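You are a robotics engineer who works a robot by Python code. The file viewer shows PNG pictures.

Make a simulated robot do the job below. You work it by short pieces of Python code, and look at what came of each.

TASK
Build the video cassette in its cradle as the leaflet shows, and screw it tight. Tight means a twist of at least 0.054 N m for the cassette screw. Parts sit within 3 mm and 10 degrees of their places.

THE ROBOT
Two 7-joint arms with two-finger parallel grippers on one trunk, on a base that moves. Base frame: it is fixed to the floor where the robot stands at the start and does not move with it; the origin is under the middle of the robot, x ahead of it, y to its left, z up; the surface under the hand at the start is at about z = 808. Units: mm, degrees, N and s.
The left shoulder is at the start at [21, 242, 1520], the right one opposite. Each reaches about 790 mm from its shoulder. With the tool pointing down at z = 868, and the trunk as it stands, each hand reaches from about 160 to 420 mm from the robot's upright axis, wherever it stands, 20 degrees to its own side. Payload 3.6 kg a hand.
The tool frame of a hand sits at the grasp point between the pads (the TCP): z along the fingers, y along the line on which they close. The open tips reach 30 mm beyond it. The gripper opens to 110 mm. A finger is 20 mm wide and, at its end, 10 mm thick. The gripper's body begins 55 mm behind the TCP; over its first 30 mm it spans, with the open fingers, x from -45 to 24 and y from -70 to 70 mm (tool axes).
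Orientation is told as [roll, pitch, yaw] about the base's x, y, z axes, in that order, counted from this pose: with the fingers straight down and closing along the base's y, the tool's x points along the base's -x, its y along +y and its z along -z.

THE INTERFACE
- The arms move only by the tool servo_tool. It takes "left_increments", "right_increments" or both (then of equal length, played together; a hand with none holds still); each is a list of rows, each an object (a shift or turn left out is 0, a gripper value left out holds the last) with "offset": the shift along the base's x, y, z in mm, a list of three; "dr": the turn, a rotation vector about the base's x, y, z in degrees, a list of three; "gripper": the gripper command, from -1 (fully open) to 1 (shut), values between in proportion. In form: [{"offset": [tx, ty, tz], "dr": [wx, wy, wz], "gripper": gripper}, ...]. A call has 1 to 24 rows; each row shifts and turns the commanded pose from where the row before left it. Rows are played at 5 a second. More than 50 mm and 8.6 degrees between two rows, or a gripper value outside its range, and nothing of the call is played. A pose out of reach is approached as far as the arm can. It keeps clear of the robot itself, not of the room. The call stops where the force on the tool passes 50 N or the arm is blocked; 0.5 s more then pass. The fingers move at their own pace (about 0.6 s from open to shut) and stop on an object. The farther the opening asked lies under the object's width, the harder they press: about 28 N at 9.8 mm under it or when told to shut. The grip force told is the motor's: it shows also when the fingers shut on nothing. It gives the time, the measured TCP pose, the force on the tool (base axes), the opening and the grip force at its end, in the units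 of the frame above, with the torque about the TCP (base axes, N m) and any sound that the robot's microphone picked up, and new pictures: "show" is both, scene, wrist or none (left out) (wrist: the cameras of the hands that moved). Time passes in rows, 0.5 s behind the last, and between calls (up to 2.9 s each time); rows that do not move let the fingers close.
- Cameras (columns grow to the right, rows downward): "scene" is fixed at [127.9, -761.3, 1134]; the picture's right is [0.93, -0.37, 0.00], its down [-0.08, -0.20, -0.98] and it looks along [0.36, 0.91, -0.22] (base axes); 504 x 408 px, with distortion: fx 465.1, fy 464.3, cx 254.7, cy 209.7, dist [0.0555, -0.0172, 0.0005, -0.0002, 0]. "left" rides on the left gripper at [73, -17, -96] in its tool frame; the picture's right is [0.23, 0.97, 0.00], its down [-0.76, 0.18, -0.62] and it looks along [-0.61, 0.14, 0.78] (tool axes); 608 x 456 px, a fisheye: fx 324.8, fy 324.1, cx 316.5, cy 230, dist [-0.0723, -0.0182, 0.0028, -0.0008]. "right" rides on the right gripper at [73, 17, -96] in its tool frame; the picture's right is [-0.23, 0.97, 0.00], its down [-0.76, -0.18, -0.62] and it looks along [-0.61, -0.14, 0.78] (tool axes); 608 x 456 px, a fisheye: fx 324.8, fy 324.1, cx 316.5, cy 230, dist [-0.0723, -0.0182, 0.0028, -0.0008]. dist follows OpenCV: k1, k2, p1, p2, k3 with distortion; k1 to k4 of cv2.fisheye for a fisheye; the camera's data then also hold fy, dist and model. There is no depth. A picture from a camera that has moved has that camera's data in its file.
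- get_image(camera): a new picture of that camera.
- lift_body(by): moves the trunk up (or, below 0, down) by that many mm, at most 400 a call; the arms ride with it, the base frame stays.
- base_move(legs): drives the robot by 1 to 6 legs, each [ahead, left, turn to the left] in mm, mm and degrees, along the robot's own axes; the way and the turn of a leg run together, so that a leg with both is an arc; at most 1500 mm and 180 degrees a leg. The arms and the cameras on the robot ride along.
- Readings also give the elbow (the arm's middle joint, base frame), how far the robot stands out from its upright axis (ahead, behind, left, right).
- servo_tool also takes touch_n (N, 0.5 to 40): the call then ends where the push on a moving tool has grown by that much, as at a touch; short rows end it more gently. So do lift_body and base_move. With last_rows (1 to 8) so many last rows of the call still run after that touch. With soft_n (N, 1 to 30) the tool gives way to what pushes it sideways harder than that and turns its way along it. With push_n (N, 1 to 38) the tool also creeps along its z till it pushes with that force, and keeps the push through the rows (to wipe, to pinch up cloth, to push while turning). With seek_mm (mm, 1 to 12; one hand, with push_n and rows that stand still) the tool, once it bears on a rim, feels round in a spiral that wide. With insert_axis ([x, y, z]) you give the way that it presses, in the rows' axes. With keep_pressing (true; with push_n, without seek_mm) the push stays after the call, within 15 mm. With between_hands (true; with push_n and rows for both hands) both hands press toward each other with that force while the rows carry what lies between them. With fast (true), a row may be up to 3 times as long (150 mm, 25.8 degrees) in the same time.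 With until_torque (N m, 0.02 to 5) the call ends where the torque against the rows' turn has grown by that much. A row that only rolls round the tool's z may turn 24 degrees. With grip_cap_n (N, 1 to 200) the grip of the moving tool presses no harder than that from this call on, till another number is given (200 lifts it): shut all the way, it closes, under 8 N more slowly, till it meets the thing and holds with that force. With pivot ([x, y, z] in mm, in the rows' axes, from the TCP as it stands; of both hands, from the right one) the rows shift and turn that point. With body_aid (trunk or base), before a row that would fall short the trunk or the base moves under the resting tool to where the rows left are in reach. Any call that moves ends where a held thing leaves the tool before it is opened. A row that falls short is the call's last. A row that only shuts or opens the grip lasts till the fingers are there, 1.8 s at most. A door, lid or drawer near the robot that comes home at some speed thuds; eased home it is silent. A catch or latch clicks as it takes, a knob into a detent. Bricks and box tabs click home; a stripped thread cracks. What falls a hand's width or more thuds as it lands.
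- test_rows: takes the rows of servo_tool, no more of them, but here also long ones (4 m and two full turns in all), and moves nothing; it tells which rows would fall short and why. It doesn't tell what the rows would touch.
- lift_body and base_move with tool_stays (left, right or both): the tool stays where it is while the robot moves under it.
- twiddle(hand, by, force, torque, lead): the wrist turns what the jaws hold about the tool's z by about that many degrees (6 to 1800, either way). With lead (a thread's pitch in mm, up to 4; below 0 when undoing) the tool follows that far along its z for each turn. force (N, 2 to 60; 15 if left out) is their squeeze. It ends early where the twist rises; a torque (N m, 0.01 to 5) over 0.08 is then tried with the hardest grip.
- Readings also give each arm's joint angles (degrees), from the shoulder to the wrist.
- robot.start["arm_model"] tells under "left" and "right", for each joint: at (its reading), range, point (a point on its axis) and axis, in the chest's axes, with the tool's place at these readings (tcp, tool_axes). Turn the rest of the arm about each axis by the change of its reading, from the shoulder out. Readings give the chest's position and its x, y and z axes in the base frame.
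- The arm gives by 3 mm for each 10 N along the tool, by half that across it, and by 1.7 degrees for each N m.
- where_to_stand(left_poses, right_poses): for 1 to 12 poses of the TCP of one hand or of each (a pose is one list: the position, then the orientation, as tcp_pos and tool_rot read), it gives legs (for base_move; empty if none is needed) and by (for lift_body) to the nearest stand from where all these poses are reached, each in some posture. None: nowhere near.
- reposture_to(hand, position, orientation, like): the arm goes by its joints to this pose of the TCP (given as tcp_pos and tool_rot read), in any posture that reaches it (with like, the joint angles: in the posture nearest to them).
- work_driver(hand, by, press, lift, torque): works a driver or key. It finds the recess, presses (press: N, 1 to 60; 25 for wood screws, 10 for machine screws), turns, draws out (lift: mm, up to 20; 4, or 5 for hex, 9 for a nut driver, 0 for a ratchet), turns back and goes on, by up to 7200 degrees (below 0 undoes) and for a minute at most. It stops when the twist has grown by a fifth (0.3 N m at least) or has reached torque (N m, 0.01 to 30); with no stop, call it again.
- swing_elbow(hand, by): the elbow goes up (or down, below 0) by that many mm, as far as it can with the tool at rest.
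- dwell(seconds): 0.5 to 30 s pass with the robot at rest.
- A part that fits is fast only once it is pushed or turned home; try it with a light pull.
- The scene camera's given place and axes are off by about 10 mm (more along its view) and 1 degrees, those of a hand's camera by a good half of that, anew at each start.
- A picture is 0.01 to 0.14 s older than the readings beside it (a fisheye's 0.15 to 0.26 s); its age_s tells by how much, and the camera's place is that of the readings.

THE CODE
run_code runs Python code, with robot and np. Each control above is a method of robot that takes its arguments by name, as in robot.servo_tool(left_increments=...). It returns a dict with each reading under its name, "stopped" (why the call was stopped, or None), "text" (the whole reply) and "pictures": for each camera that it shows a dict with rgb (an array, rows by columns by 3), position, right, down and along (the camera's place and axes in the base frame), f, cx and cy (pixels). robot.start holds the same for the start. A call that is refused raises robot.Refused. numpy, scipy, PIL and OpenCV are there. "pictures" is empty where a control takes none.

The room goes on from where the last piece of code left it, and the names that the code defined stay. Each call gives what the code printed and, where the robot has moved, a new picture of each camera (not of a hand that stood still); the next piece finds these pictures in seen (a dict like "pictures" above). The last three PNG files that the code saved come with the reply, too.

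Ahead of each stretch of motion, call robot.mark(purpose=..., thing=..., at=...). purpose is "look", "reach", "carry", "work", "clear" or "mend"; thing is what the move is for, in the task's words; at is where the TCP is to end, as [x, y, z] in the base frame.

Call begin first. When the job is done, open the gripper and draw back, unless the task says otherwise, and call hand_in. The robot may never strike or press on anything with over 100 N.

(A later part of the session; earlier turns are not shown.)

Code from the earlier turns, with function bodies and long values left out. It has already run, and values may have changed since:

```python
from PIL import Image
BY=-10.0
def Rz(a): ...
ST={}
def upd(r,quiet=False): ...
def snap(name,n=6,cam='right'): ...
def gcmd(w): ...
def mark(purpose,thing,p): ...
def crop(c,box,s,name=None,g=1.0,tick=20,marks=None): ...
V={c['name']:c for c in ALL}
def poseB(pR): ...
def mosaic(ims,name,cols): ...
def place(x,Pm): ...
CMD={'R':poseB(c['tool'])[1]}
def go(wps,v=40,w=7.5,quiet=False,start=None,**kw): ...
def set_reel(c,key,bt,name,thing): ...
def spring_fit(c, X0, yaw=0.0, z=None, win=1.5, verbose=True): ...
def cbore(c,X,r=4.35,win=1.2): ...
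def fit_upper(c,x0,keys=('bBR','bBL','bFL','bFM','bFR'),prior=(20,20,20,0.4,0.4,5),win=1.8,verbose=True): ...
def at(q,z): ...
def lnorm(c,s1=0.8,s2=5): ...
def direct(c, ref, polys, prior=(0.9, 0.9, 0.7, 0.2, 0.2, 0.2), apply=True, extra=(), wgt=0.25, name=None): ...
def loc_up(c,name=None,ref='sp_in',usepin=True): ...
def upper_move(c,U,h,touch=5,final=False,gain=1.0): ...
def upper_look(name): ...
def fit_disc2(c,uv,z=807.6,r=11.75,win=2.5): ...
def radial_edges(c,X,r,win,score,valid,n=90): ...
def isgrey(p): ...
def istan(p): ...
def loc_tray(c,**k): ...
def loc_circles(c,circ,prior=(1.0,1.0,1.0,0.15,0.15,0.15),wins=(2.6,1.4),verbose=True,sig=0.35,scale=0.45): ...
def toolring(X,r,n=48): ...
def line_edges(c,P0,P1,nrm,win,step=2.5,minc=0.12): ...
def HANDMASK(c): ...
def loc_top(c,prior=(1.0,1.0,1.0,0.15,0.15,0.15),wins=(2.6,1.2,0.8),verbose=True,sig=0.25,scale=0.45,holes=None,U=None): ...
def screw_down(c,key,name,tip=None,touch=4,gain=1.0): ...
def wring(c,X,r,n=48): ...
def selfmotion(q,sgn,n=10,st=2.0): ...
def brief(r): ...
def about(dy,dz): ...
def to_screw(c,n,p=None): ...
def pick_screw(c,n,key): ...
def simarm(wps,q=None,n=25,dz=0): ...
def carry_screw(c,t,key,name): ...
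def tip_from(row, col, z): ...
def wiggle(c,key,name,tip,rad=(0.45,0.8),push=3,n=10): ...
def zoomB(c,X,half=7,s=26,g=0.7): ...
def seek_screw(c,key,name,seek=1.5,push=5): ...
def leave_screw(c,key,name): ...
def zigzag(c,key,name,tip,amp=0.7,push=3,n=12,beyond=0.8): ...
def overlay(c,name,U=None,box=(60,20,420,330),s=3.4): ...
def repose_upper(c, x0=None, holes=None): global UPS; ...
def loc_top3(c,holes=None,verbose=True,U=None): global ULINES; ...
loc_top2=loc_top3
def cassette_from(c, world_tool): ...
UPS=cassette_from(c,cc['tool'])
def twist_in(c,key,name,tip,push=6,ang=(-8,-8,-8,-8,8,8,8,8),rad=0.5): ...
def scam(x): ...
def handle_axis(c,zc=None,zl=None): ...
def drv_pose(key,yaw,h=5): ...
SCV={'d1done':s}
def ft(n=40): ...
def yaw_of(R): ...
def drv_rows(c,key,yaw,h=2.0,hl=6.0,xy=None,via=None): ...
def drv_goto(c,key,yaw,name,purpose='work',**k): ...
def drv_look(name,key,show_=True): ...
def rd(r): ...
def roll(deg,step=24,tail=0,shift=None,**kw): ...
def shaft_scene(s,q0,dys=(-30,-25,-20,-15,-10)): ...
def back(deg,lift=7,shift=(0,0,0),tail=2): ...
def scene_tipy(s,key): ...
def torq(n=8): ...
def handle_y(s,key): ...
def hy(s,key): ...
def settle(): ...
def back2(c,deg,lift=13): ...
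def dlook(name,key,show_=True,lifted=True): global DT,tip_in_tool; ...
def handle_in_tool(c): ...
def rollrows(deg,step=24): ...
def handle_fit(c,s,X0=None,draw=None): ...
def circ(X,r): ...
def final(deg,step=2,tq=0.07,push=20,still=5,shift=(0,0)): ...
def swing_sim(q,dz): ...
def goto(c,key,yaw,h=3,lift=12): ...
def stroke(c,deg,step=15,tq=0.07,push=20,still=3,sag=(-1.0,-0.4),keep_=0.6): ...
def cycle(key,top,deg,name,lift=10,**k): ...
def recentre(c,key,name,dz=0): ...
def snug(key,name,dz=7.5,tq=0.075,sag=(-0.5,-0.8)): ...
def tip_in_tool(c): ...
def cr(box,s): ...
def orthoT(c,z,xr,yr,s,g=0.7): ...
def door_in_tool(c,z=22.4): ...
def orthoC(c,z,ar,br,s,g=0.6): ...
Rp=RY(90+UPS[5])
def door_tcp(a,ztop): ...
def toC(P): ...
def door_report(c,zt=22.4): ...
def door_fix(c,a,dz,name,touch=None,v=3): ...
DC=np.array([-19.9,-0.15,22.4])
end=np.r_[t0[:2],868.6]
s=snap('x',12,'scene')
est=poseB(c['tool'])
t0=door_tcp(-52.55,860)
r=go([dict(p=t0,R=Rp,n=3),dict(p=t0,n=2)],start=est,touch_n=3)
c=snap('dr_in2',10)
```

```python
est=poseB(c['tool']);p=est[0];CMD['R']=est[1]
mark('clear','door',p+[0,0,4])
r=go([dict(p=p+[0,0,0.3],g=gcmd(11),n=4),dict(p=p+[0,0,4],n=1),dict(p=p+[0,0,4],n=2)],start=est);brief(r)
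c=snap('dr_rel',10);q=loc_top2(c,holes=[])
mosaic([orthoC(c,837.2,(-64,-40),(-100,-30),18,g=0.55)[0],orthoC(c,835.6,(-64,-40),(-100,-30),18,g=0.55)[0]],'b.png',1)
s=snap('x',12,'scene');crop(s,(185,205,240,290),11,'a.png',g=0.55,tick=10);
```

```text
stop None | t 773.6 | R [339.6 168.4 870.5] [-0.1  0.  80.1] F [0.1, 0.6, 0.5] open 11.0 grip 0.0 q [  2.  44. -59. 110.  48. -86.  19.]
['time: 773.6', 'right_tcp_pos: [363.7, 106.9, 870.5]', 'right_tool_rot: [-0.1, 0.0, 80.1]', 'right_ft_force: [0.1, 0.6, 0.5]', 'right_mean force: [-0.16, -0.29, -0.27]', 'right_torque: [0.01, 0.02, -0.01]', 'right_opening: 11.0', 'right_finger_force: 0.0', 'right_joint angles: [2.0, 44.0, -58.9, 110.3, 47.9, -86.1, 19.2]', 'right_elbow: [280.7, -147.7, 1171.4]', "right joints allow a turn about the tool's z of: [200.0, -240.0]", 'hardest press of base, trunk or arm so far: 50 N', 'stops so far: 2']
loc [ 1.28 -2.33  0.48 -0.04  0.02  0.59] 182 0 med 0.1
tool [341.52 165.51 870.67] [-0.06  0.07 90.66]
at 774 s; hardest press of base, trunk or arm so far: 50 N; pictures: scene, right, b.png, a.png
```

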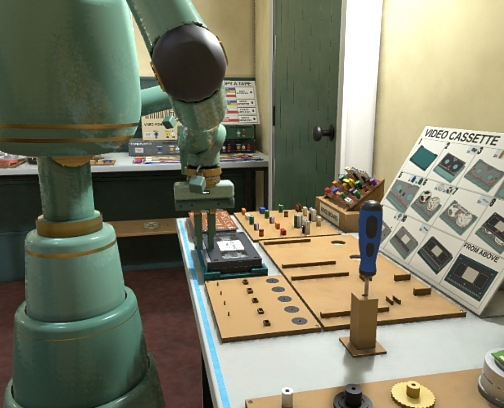

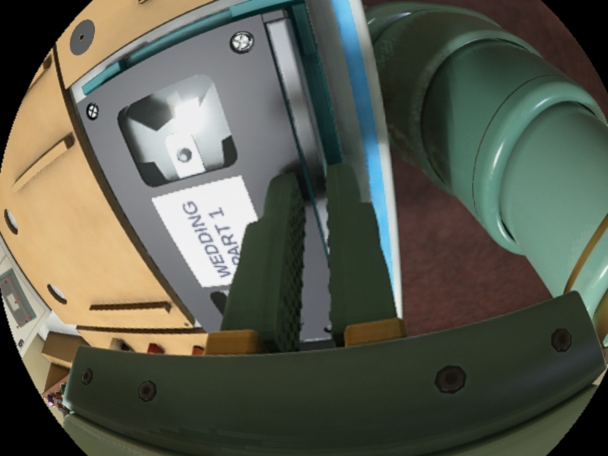

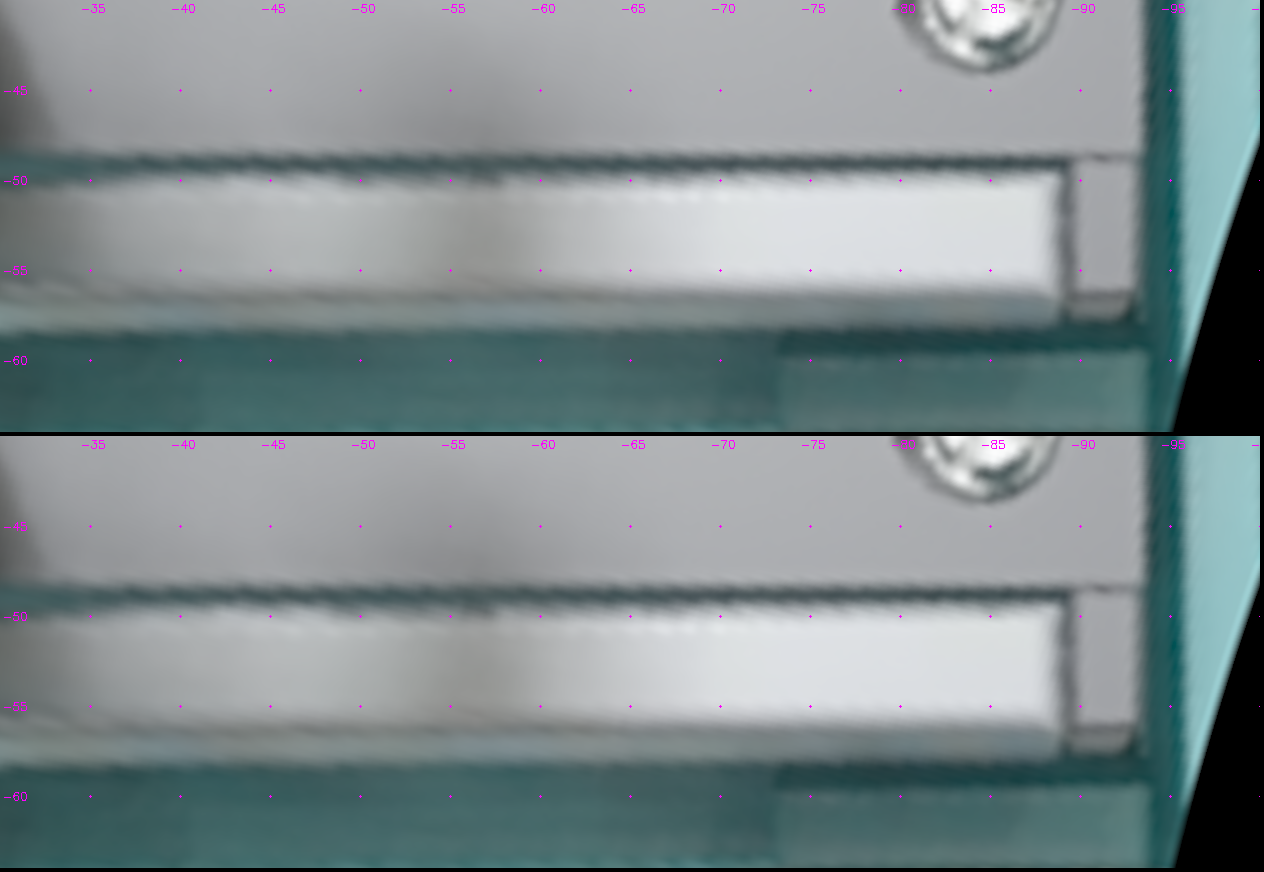

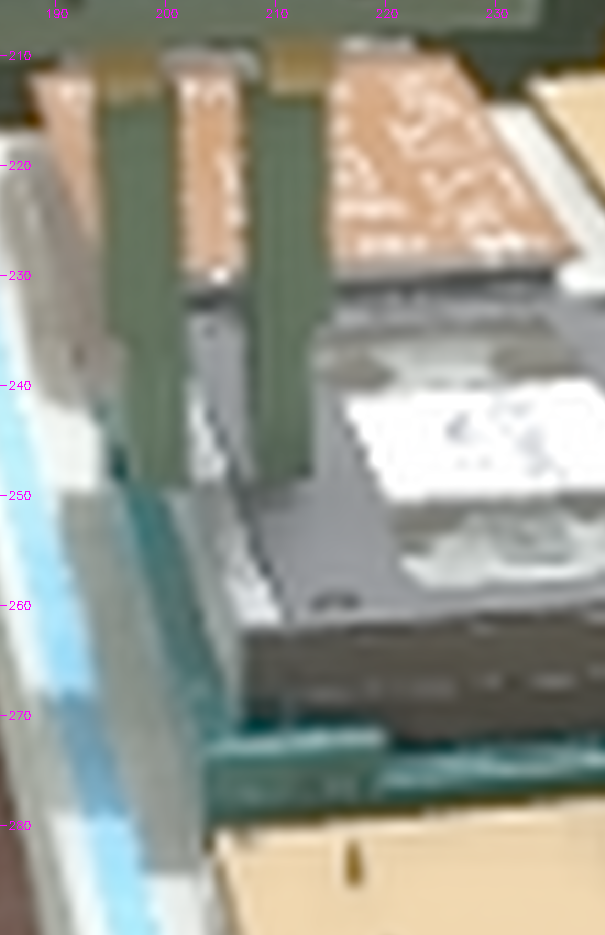

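```python
est=poseB(c['tool']);p=est[0];CMD['R']=est[1]
t=np.r_[place(UPS,np.array([-65.6,0,0]))[:2],869.5]
mark('work','door',np.r_[t[:2],866])
r=go([dict(p=t,R=Rp,n=2),dict(p=t,n=2)],start=est)
c=snap('dr_pp',8);q=loc_top2(c,holes=[]);est=poseB(c['tool']);pc=toC(est[0]);print('TCP in cassette',np.round(pc,2))
if abs(pc[0]+65.6)<1.2 and pc[0]<-64.6:
    r=robot.servo_tool(right_increments=[{}]*8,push_n=13);upd(r);brief(r)
    c=snap('dr_press',10);q=loc_top2(c,holes=[]);print('TCP in cassette',np.round(toC(poseB(c['tool'])[0]),2))
    s=snap('x',12,'scene');crop(s,(185,205,240,290),11,'a.png',g=0.55,tick=10)
mosaic([orthoC(V['dr_rel'],837.2,(-64,-40),(-100,-30),18,g=0.55)[0],orthoC(c,837.2,(-64,-40),(-100,-30),18,g=0.55)[0]],'b.png',1)
```

```text
stop None | t 774.5 | R [327.5 187.7 871.1] [-0.1  0.  80. ] F [-0.3, -0.4, 0.8] open 11.0 grip 0.1 q [  2.  40. -60. 110.  47. -89.  22.]
loc [ 0.77 -1.87 -0.32 -0.04  0.03  0.61] 166 0 med 0.1
tool [329.07 185.59 869.86] [-0.04  0.04 90.67]
TCP in cassette [-64.46   0.24  32.66]
at 775 s; hardest press of base, trunk or arm so far: 50 N; pictures: scene, right, b.png
```

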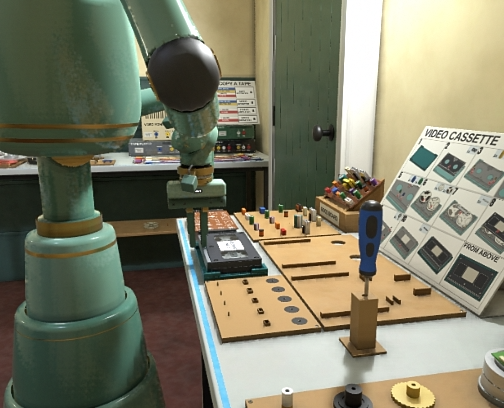

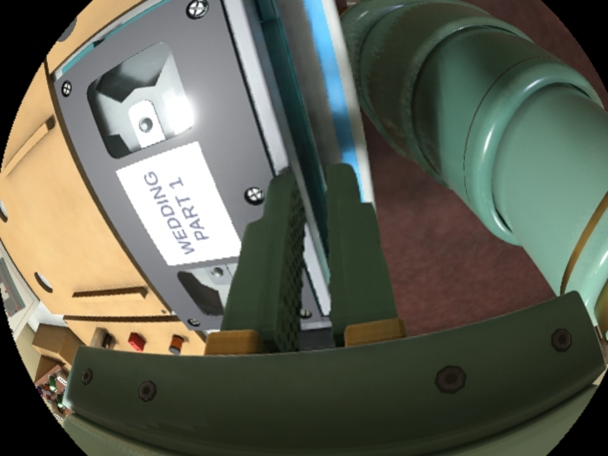

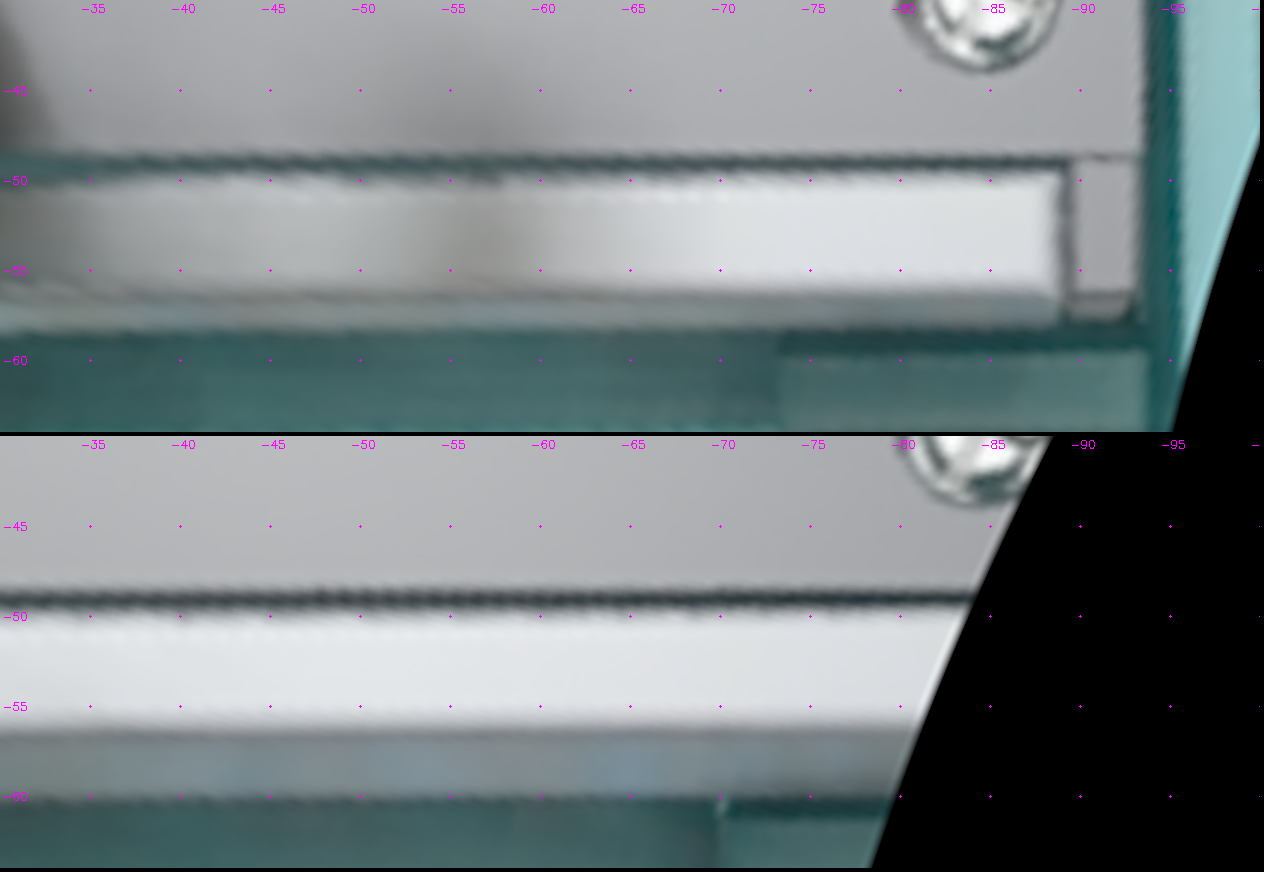

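```python
mark('work','door',[327.3,185.5,865.5])
r=robot.servo_tool(right_increments=[{'offset':[float(x) for x in Rz(BY)@np.array([-1.9,0,0])]}]+[{}]*8,push_n=13);upd(r);brief(r)
c=snap('dr_press',10);q=loc_top2(c,holes=[]);print('TCP in cassette',np.round(toC(poseB(c['tool'])[0]),2))
s=snap('x',12,'scene');crop(s,(185,205,240,290),11,'a.png',g=0.55,tick=10)
mosaic([orthoC(V['dr_pp'],837.2,(-64,-40),(-80,-10),18,g=0.55)[0],orthoC(c,837.2,(-64,-40),(-80,-10),18,g=0.55)[0]],'b.png',1)
```

```text
stop None | t 776.6 | R [326.7 186.8 866.4] [-0.3  0.  80.2] F [-0.3, -3.0, 13.3] open 11.1 grip 0.4 q [  2.  40. -60. 109.  46. -89.  22.]
['time: 776.6', 'right_tcp_pos: [354.2, 127.2, 866.4]', 'right_tool_rot: [-0.3, 0.0, 80.2]', 'right_ft_force: [-0.3, -3.0, 13.3]', 'right_mean force: [0.5, -2.4, 12.8]', 'right_torque: [-0.09, -0.15, -0.07]', 'right_opening: 11.1', 'right_finger_force: 0.4', 'right_joint angles: [2.0, 40.0, -59.9, 109.2, 46.1, -88.7, 21.5]', 'right_elbow: [277.9, -131.6, 1158.0]', "right joints allow a turn about the tool's z of: [190.0, -240.0]", 'heard: snap', 'hardest press of base, trunk or arm so far: 50 N', 'stops so far: 2']
loc [ 1.48 -0.42 -1.12 -0.12 -0.01  0.55] 148 0 med 0.14
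tool [328.63 186.87 865.43] [-0.4   0.11 90.7 ]
TCP in cassette [-64.89   1.52  28.23]
at 777 s; hardest press of base, trunk or arm so far: 50 N; pictures: scene, right, a.png, b.png
```

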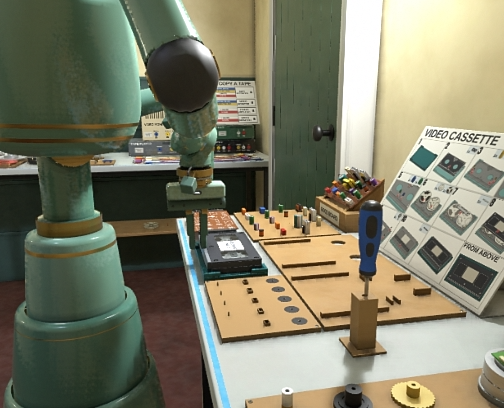

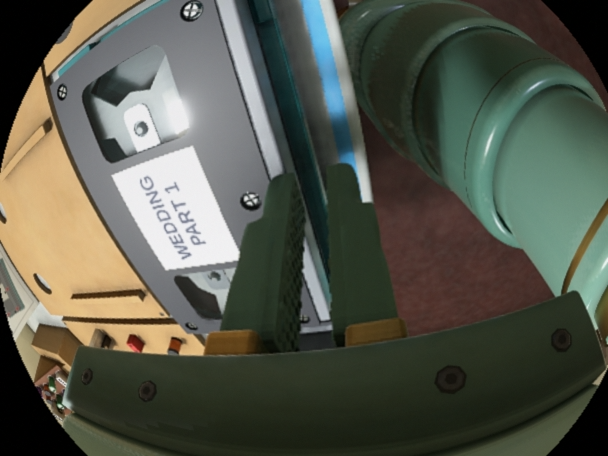

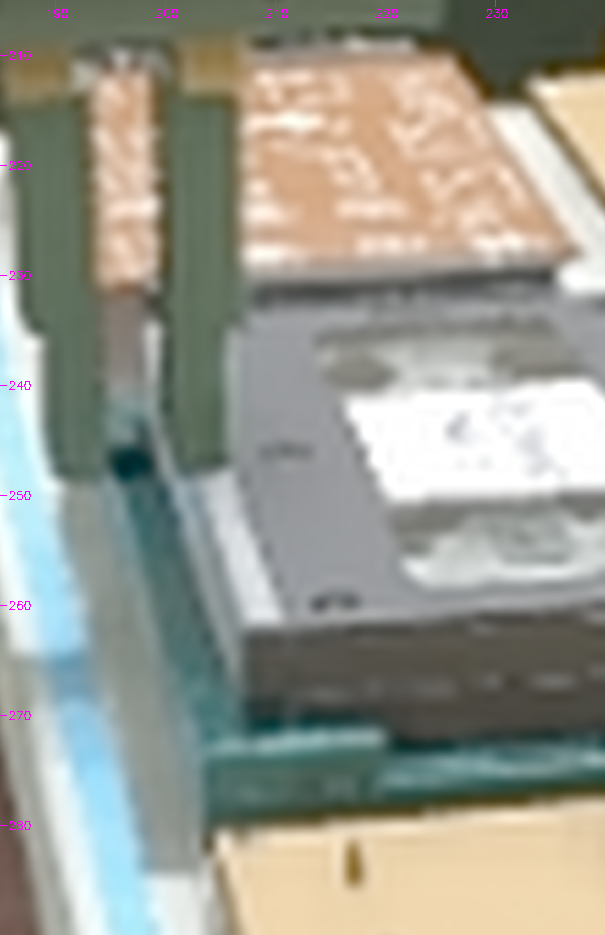

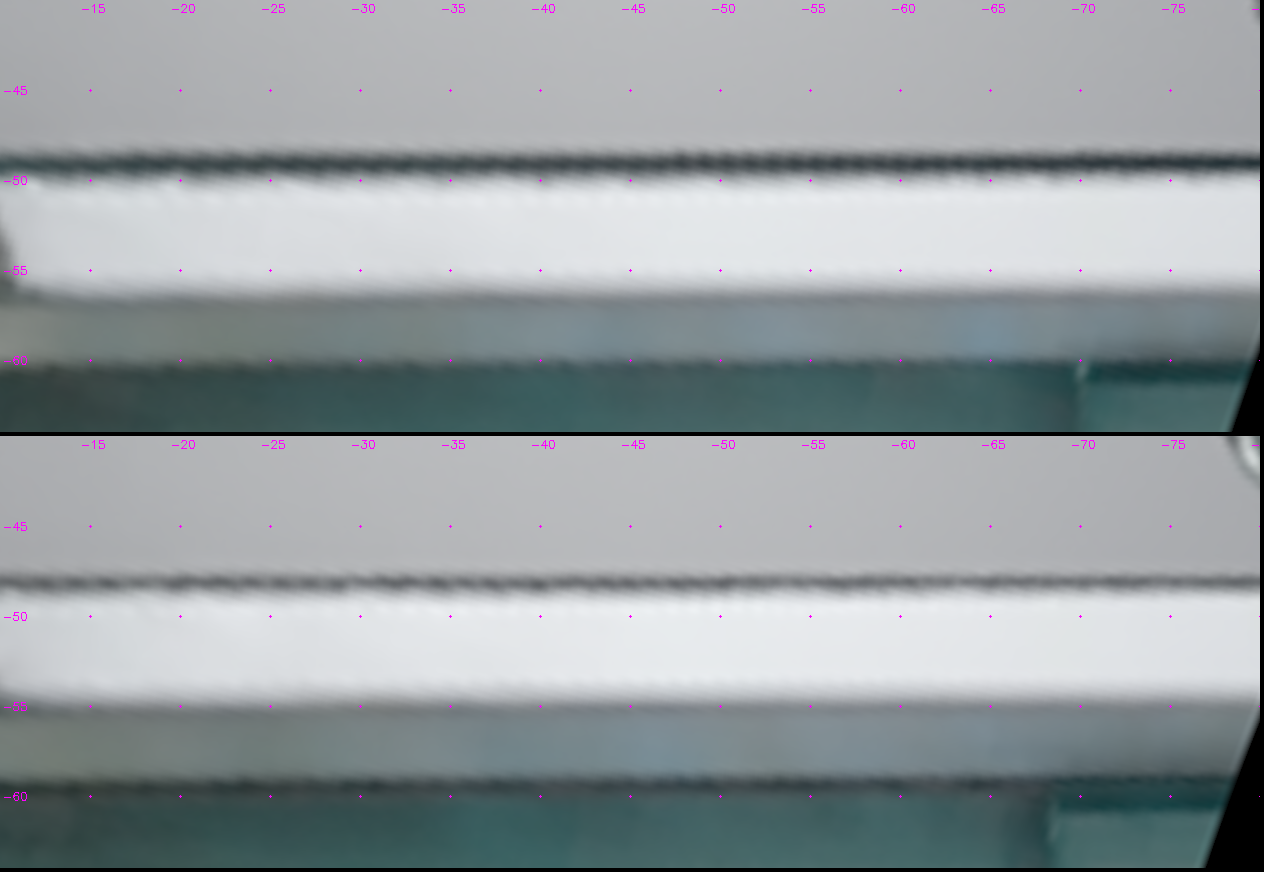

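```python
print('heard' in ST, ST.get('heard'))
est=poseB(c['tool']);p=est[0];CMD['R']=est[1]
t=np.array([335,125,1000.])
mark('clear','door',t)
r=go([dict(p=p+[0,0,10],n=1),dict(p=p+[0,0,32],n=1),dict(p=t-[1,-8,14],R=Rp,g=-1,v=32),dict(p=t,n=1),dict(p=t,n=2)],start=est);brief(r)
c=snap('final',12);q=loc_top2(c,holes=[])
Image.fromarray(orthoC(c,837.2,(-72,62),(-108,108),6.2,g=0.7)[0]).save('a.png')
s=snap('x',16,'scene');SCV['final']=s;crop(s,(175,190,420,365),5.6,'b.png',g=0.7,tick=20);
```

```text
True snap
stop None | t 778.6 | R [331.  123.6 996.6] [ 0.6 -0.4 80.1] F [-0.6, 0.0, 0.1] open 110.1 grip 0.1 q [ -0.  62. -52. 138.  62. -99.  31.]
['time: 778.6', 'right_tcp_pos: [347.4, 64.2, 996.6]', 'right_tool_rot: [0.6, -0.4, 80.1]', 'right_ft_force: [-0.6, 0.0, 0.1]', 'right_mean force: [-0.28, -0.09, 0.19]', 'right_torque: [0.01, -0.02, 0.0]', 'right_opening: 110.1', 'right_finger_force: 0.1', 'right_joint angles: [-0.5, 62.4, -52.5, 138.4, 62.3, -98.6, 31.2]', 'right_elbow: [294.0, -214.2, 1248.1]', "right joints allow a turn about the tool's z of: [190.0, -210.0]", 'hardest press of base, trunk or arm so far: 50 N', 'stops so far: 2']
loc [ 1.43 -1.95 -0.05 -0.06 -0.04  0.31] 72 0 med 0.18
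tool [333.78 122.25 996.05] [ 0.53 -0.43 90.4 ]
at 779 s; hardest press of base, trunk or arm so far: 50 N; pictures: scene, right, a.png, b.png
```

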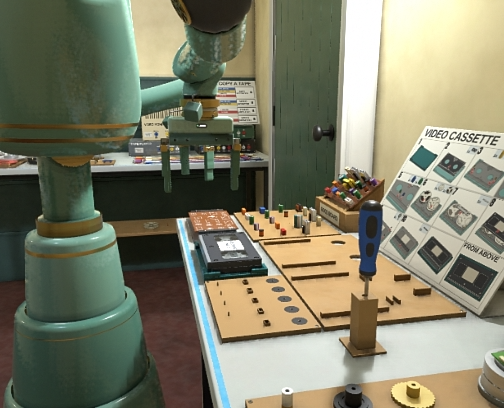

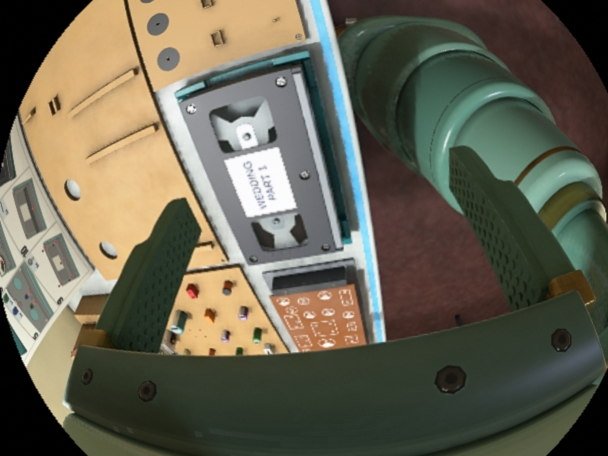

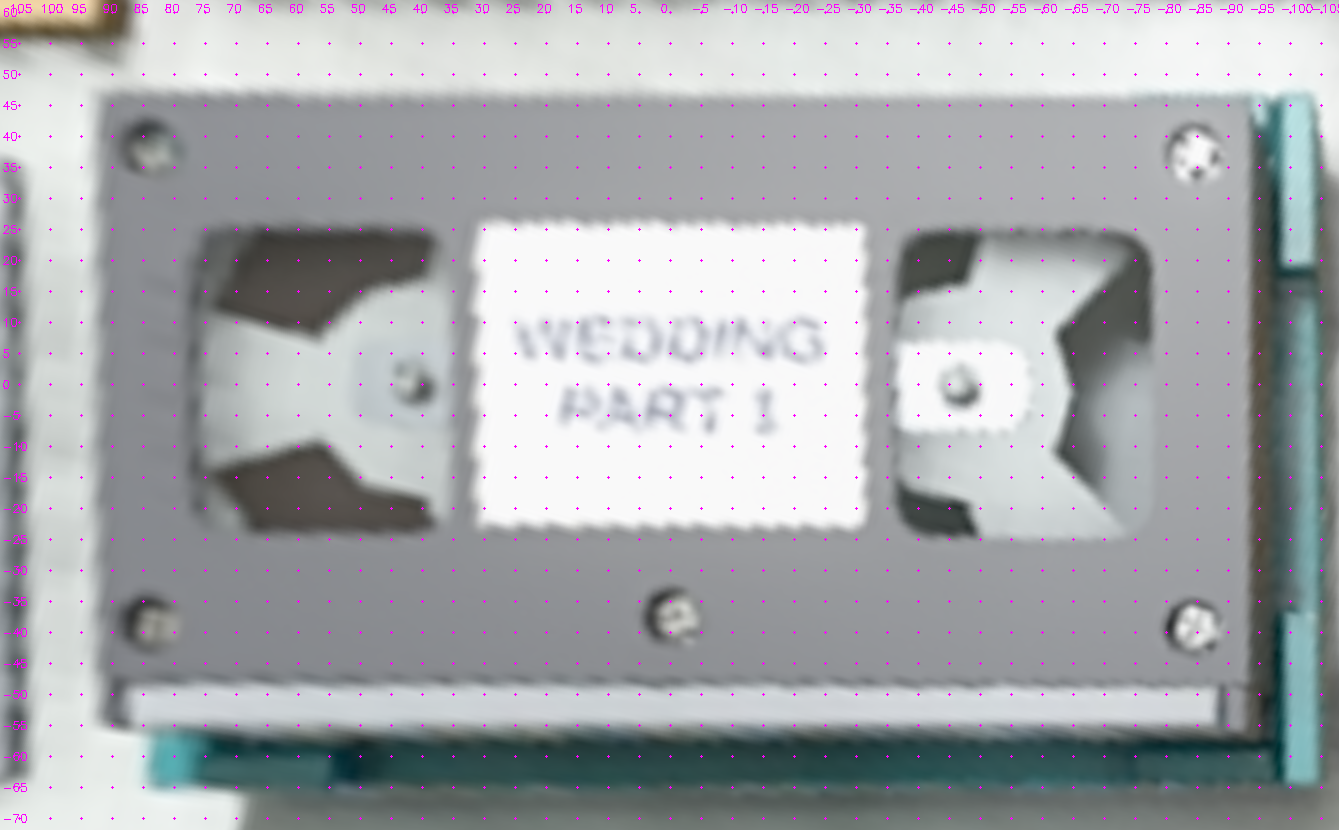

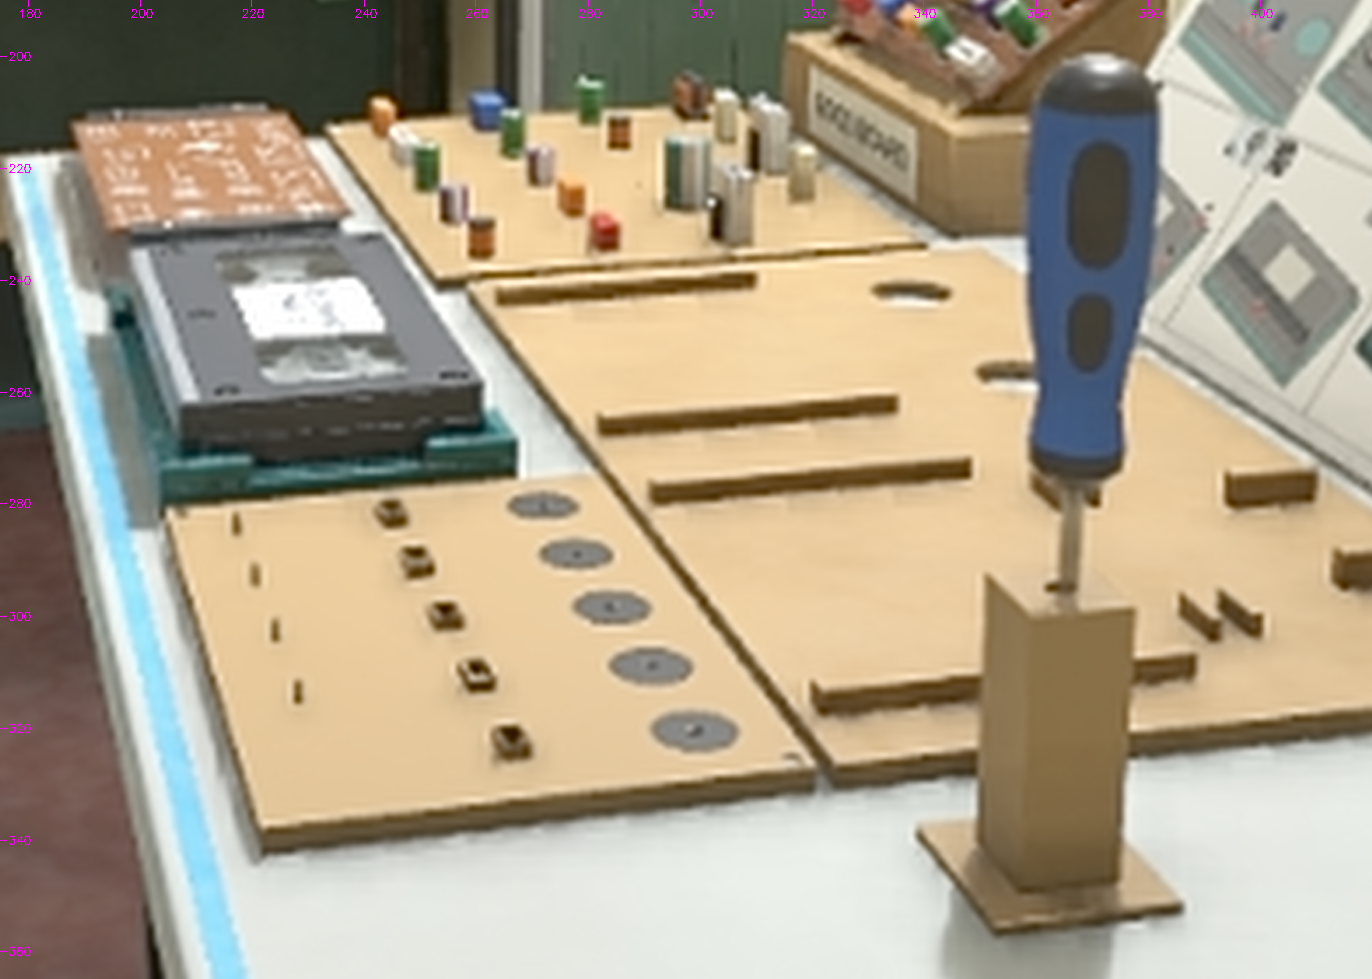

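Request:
hand_in()

```text
Handed in.
```

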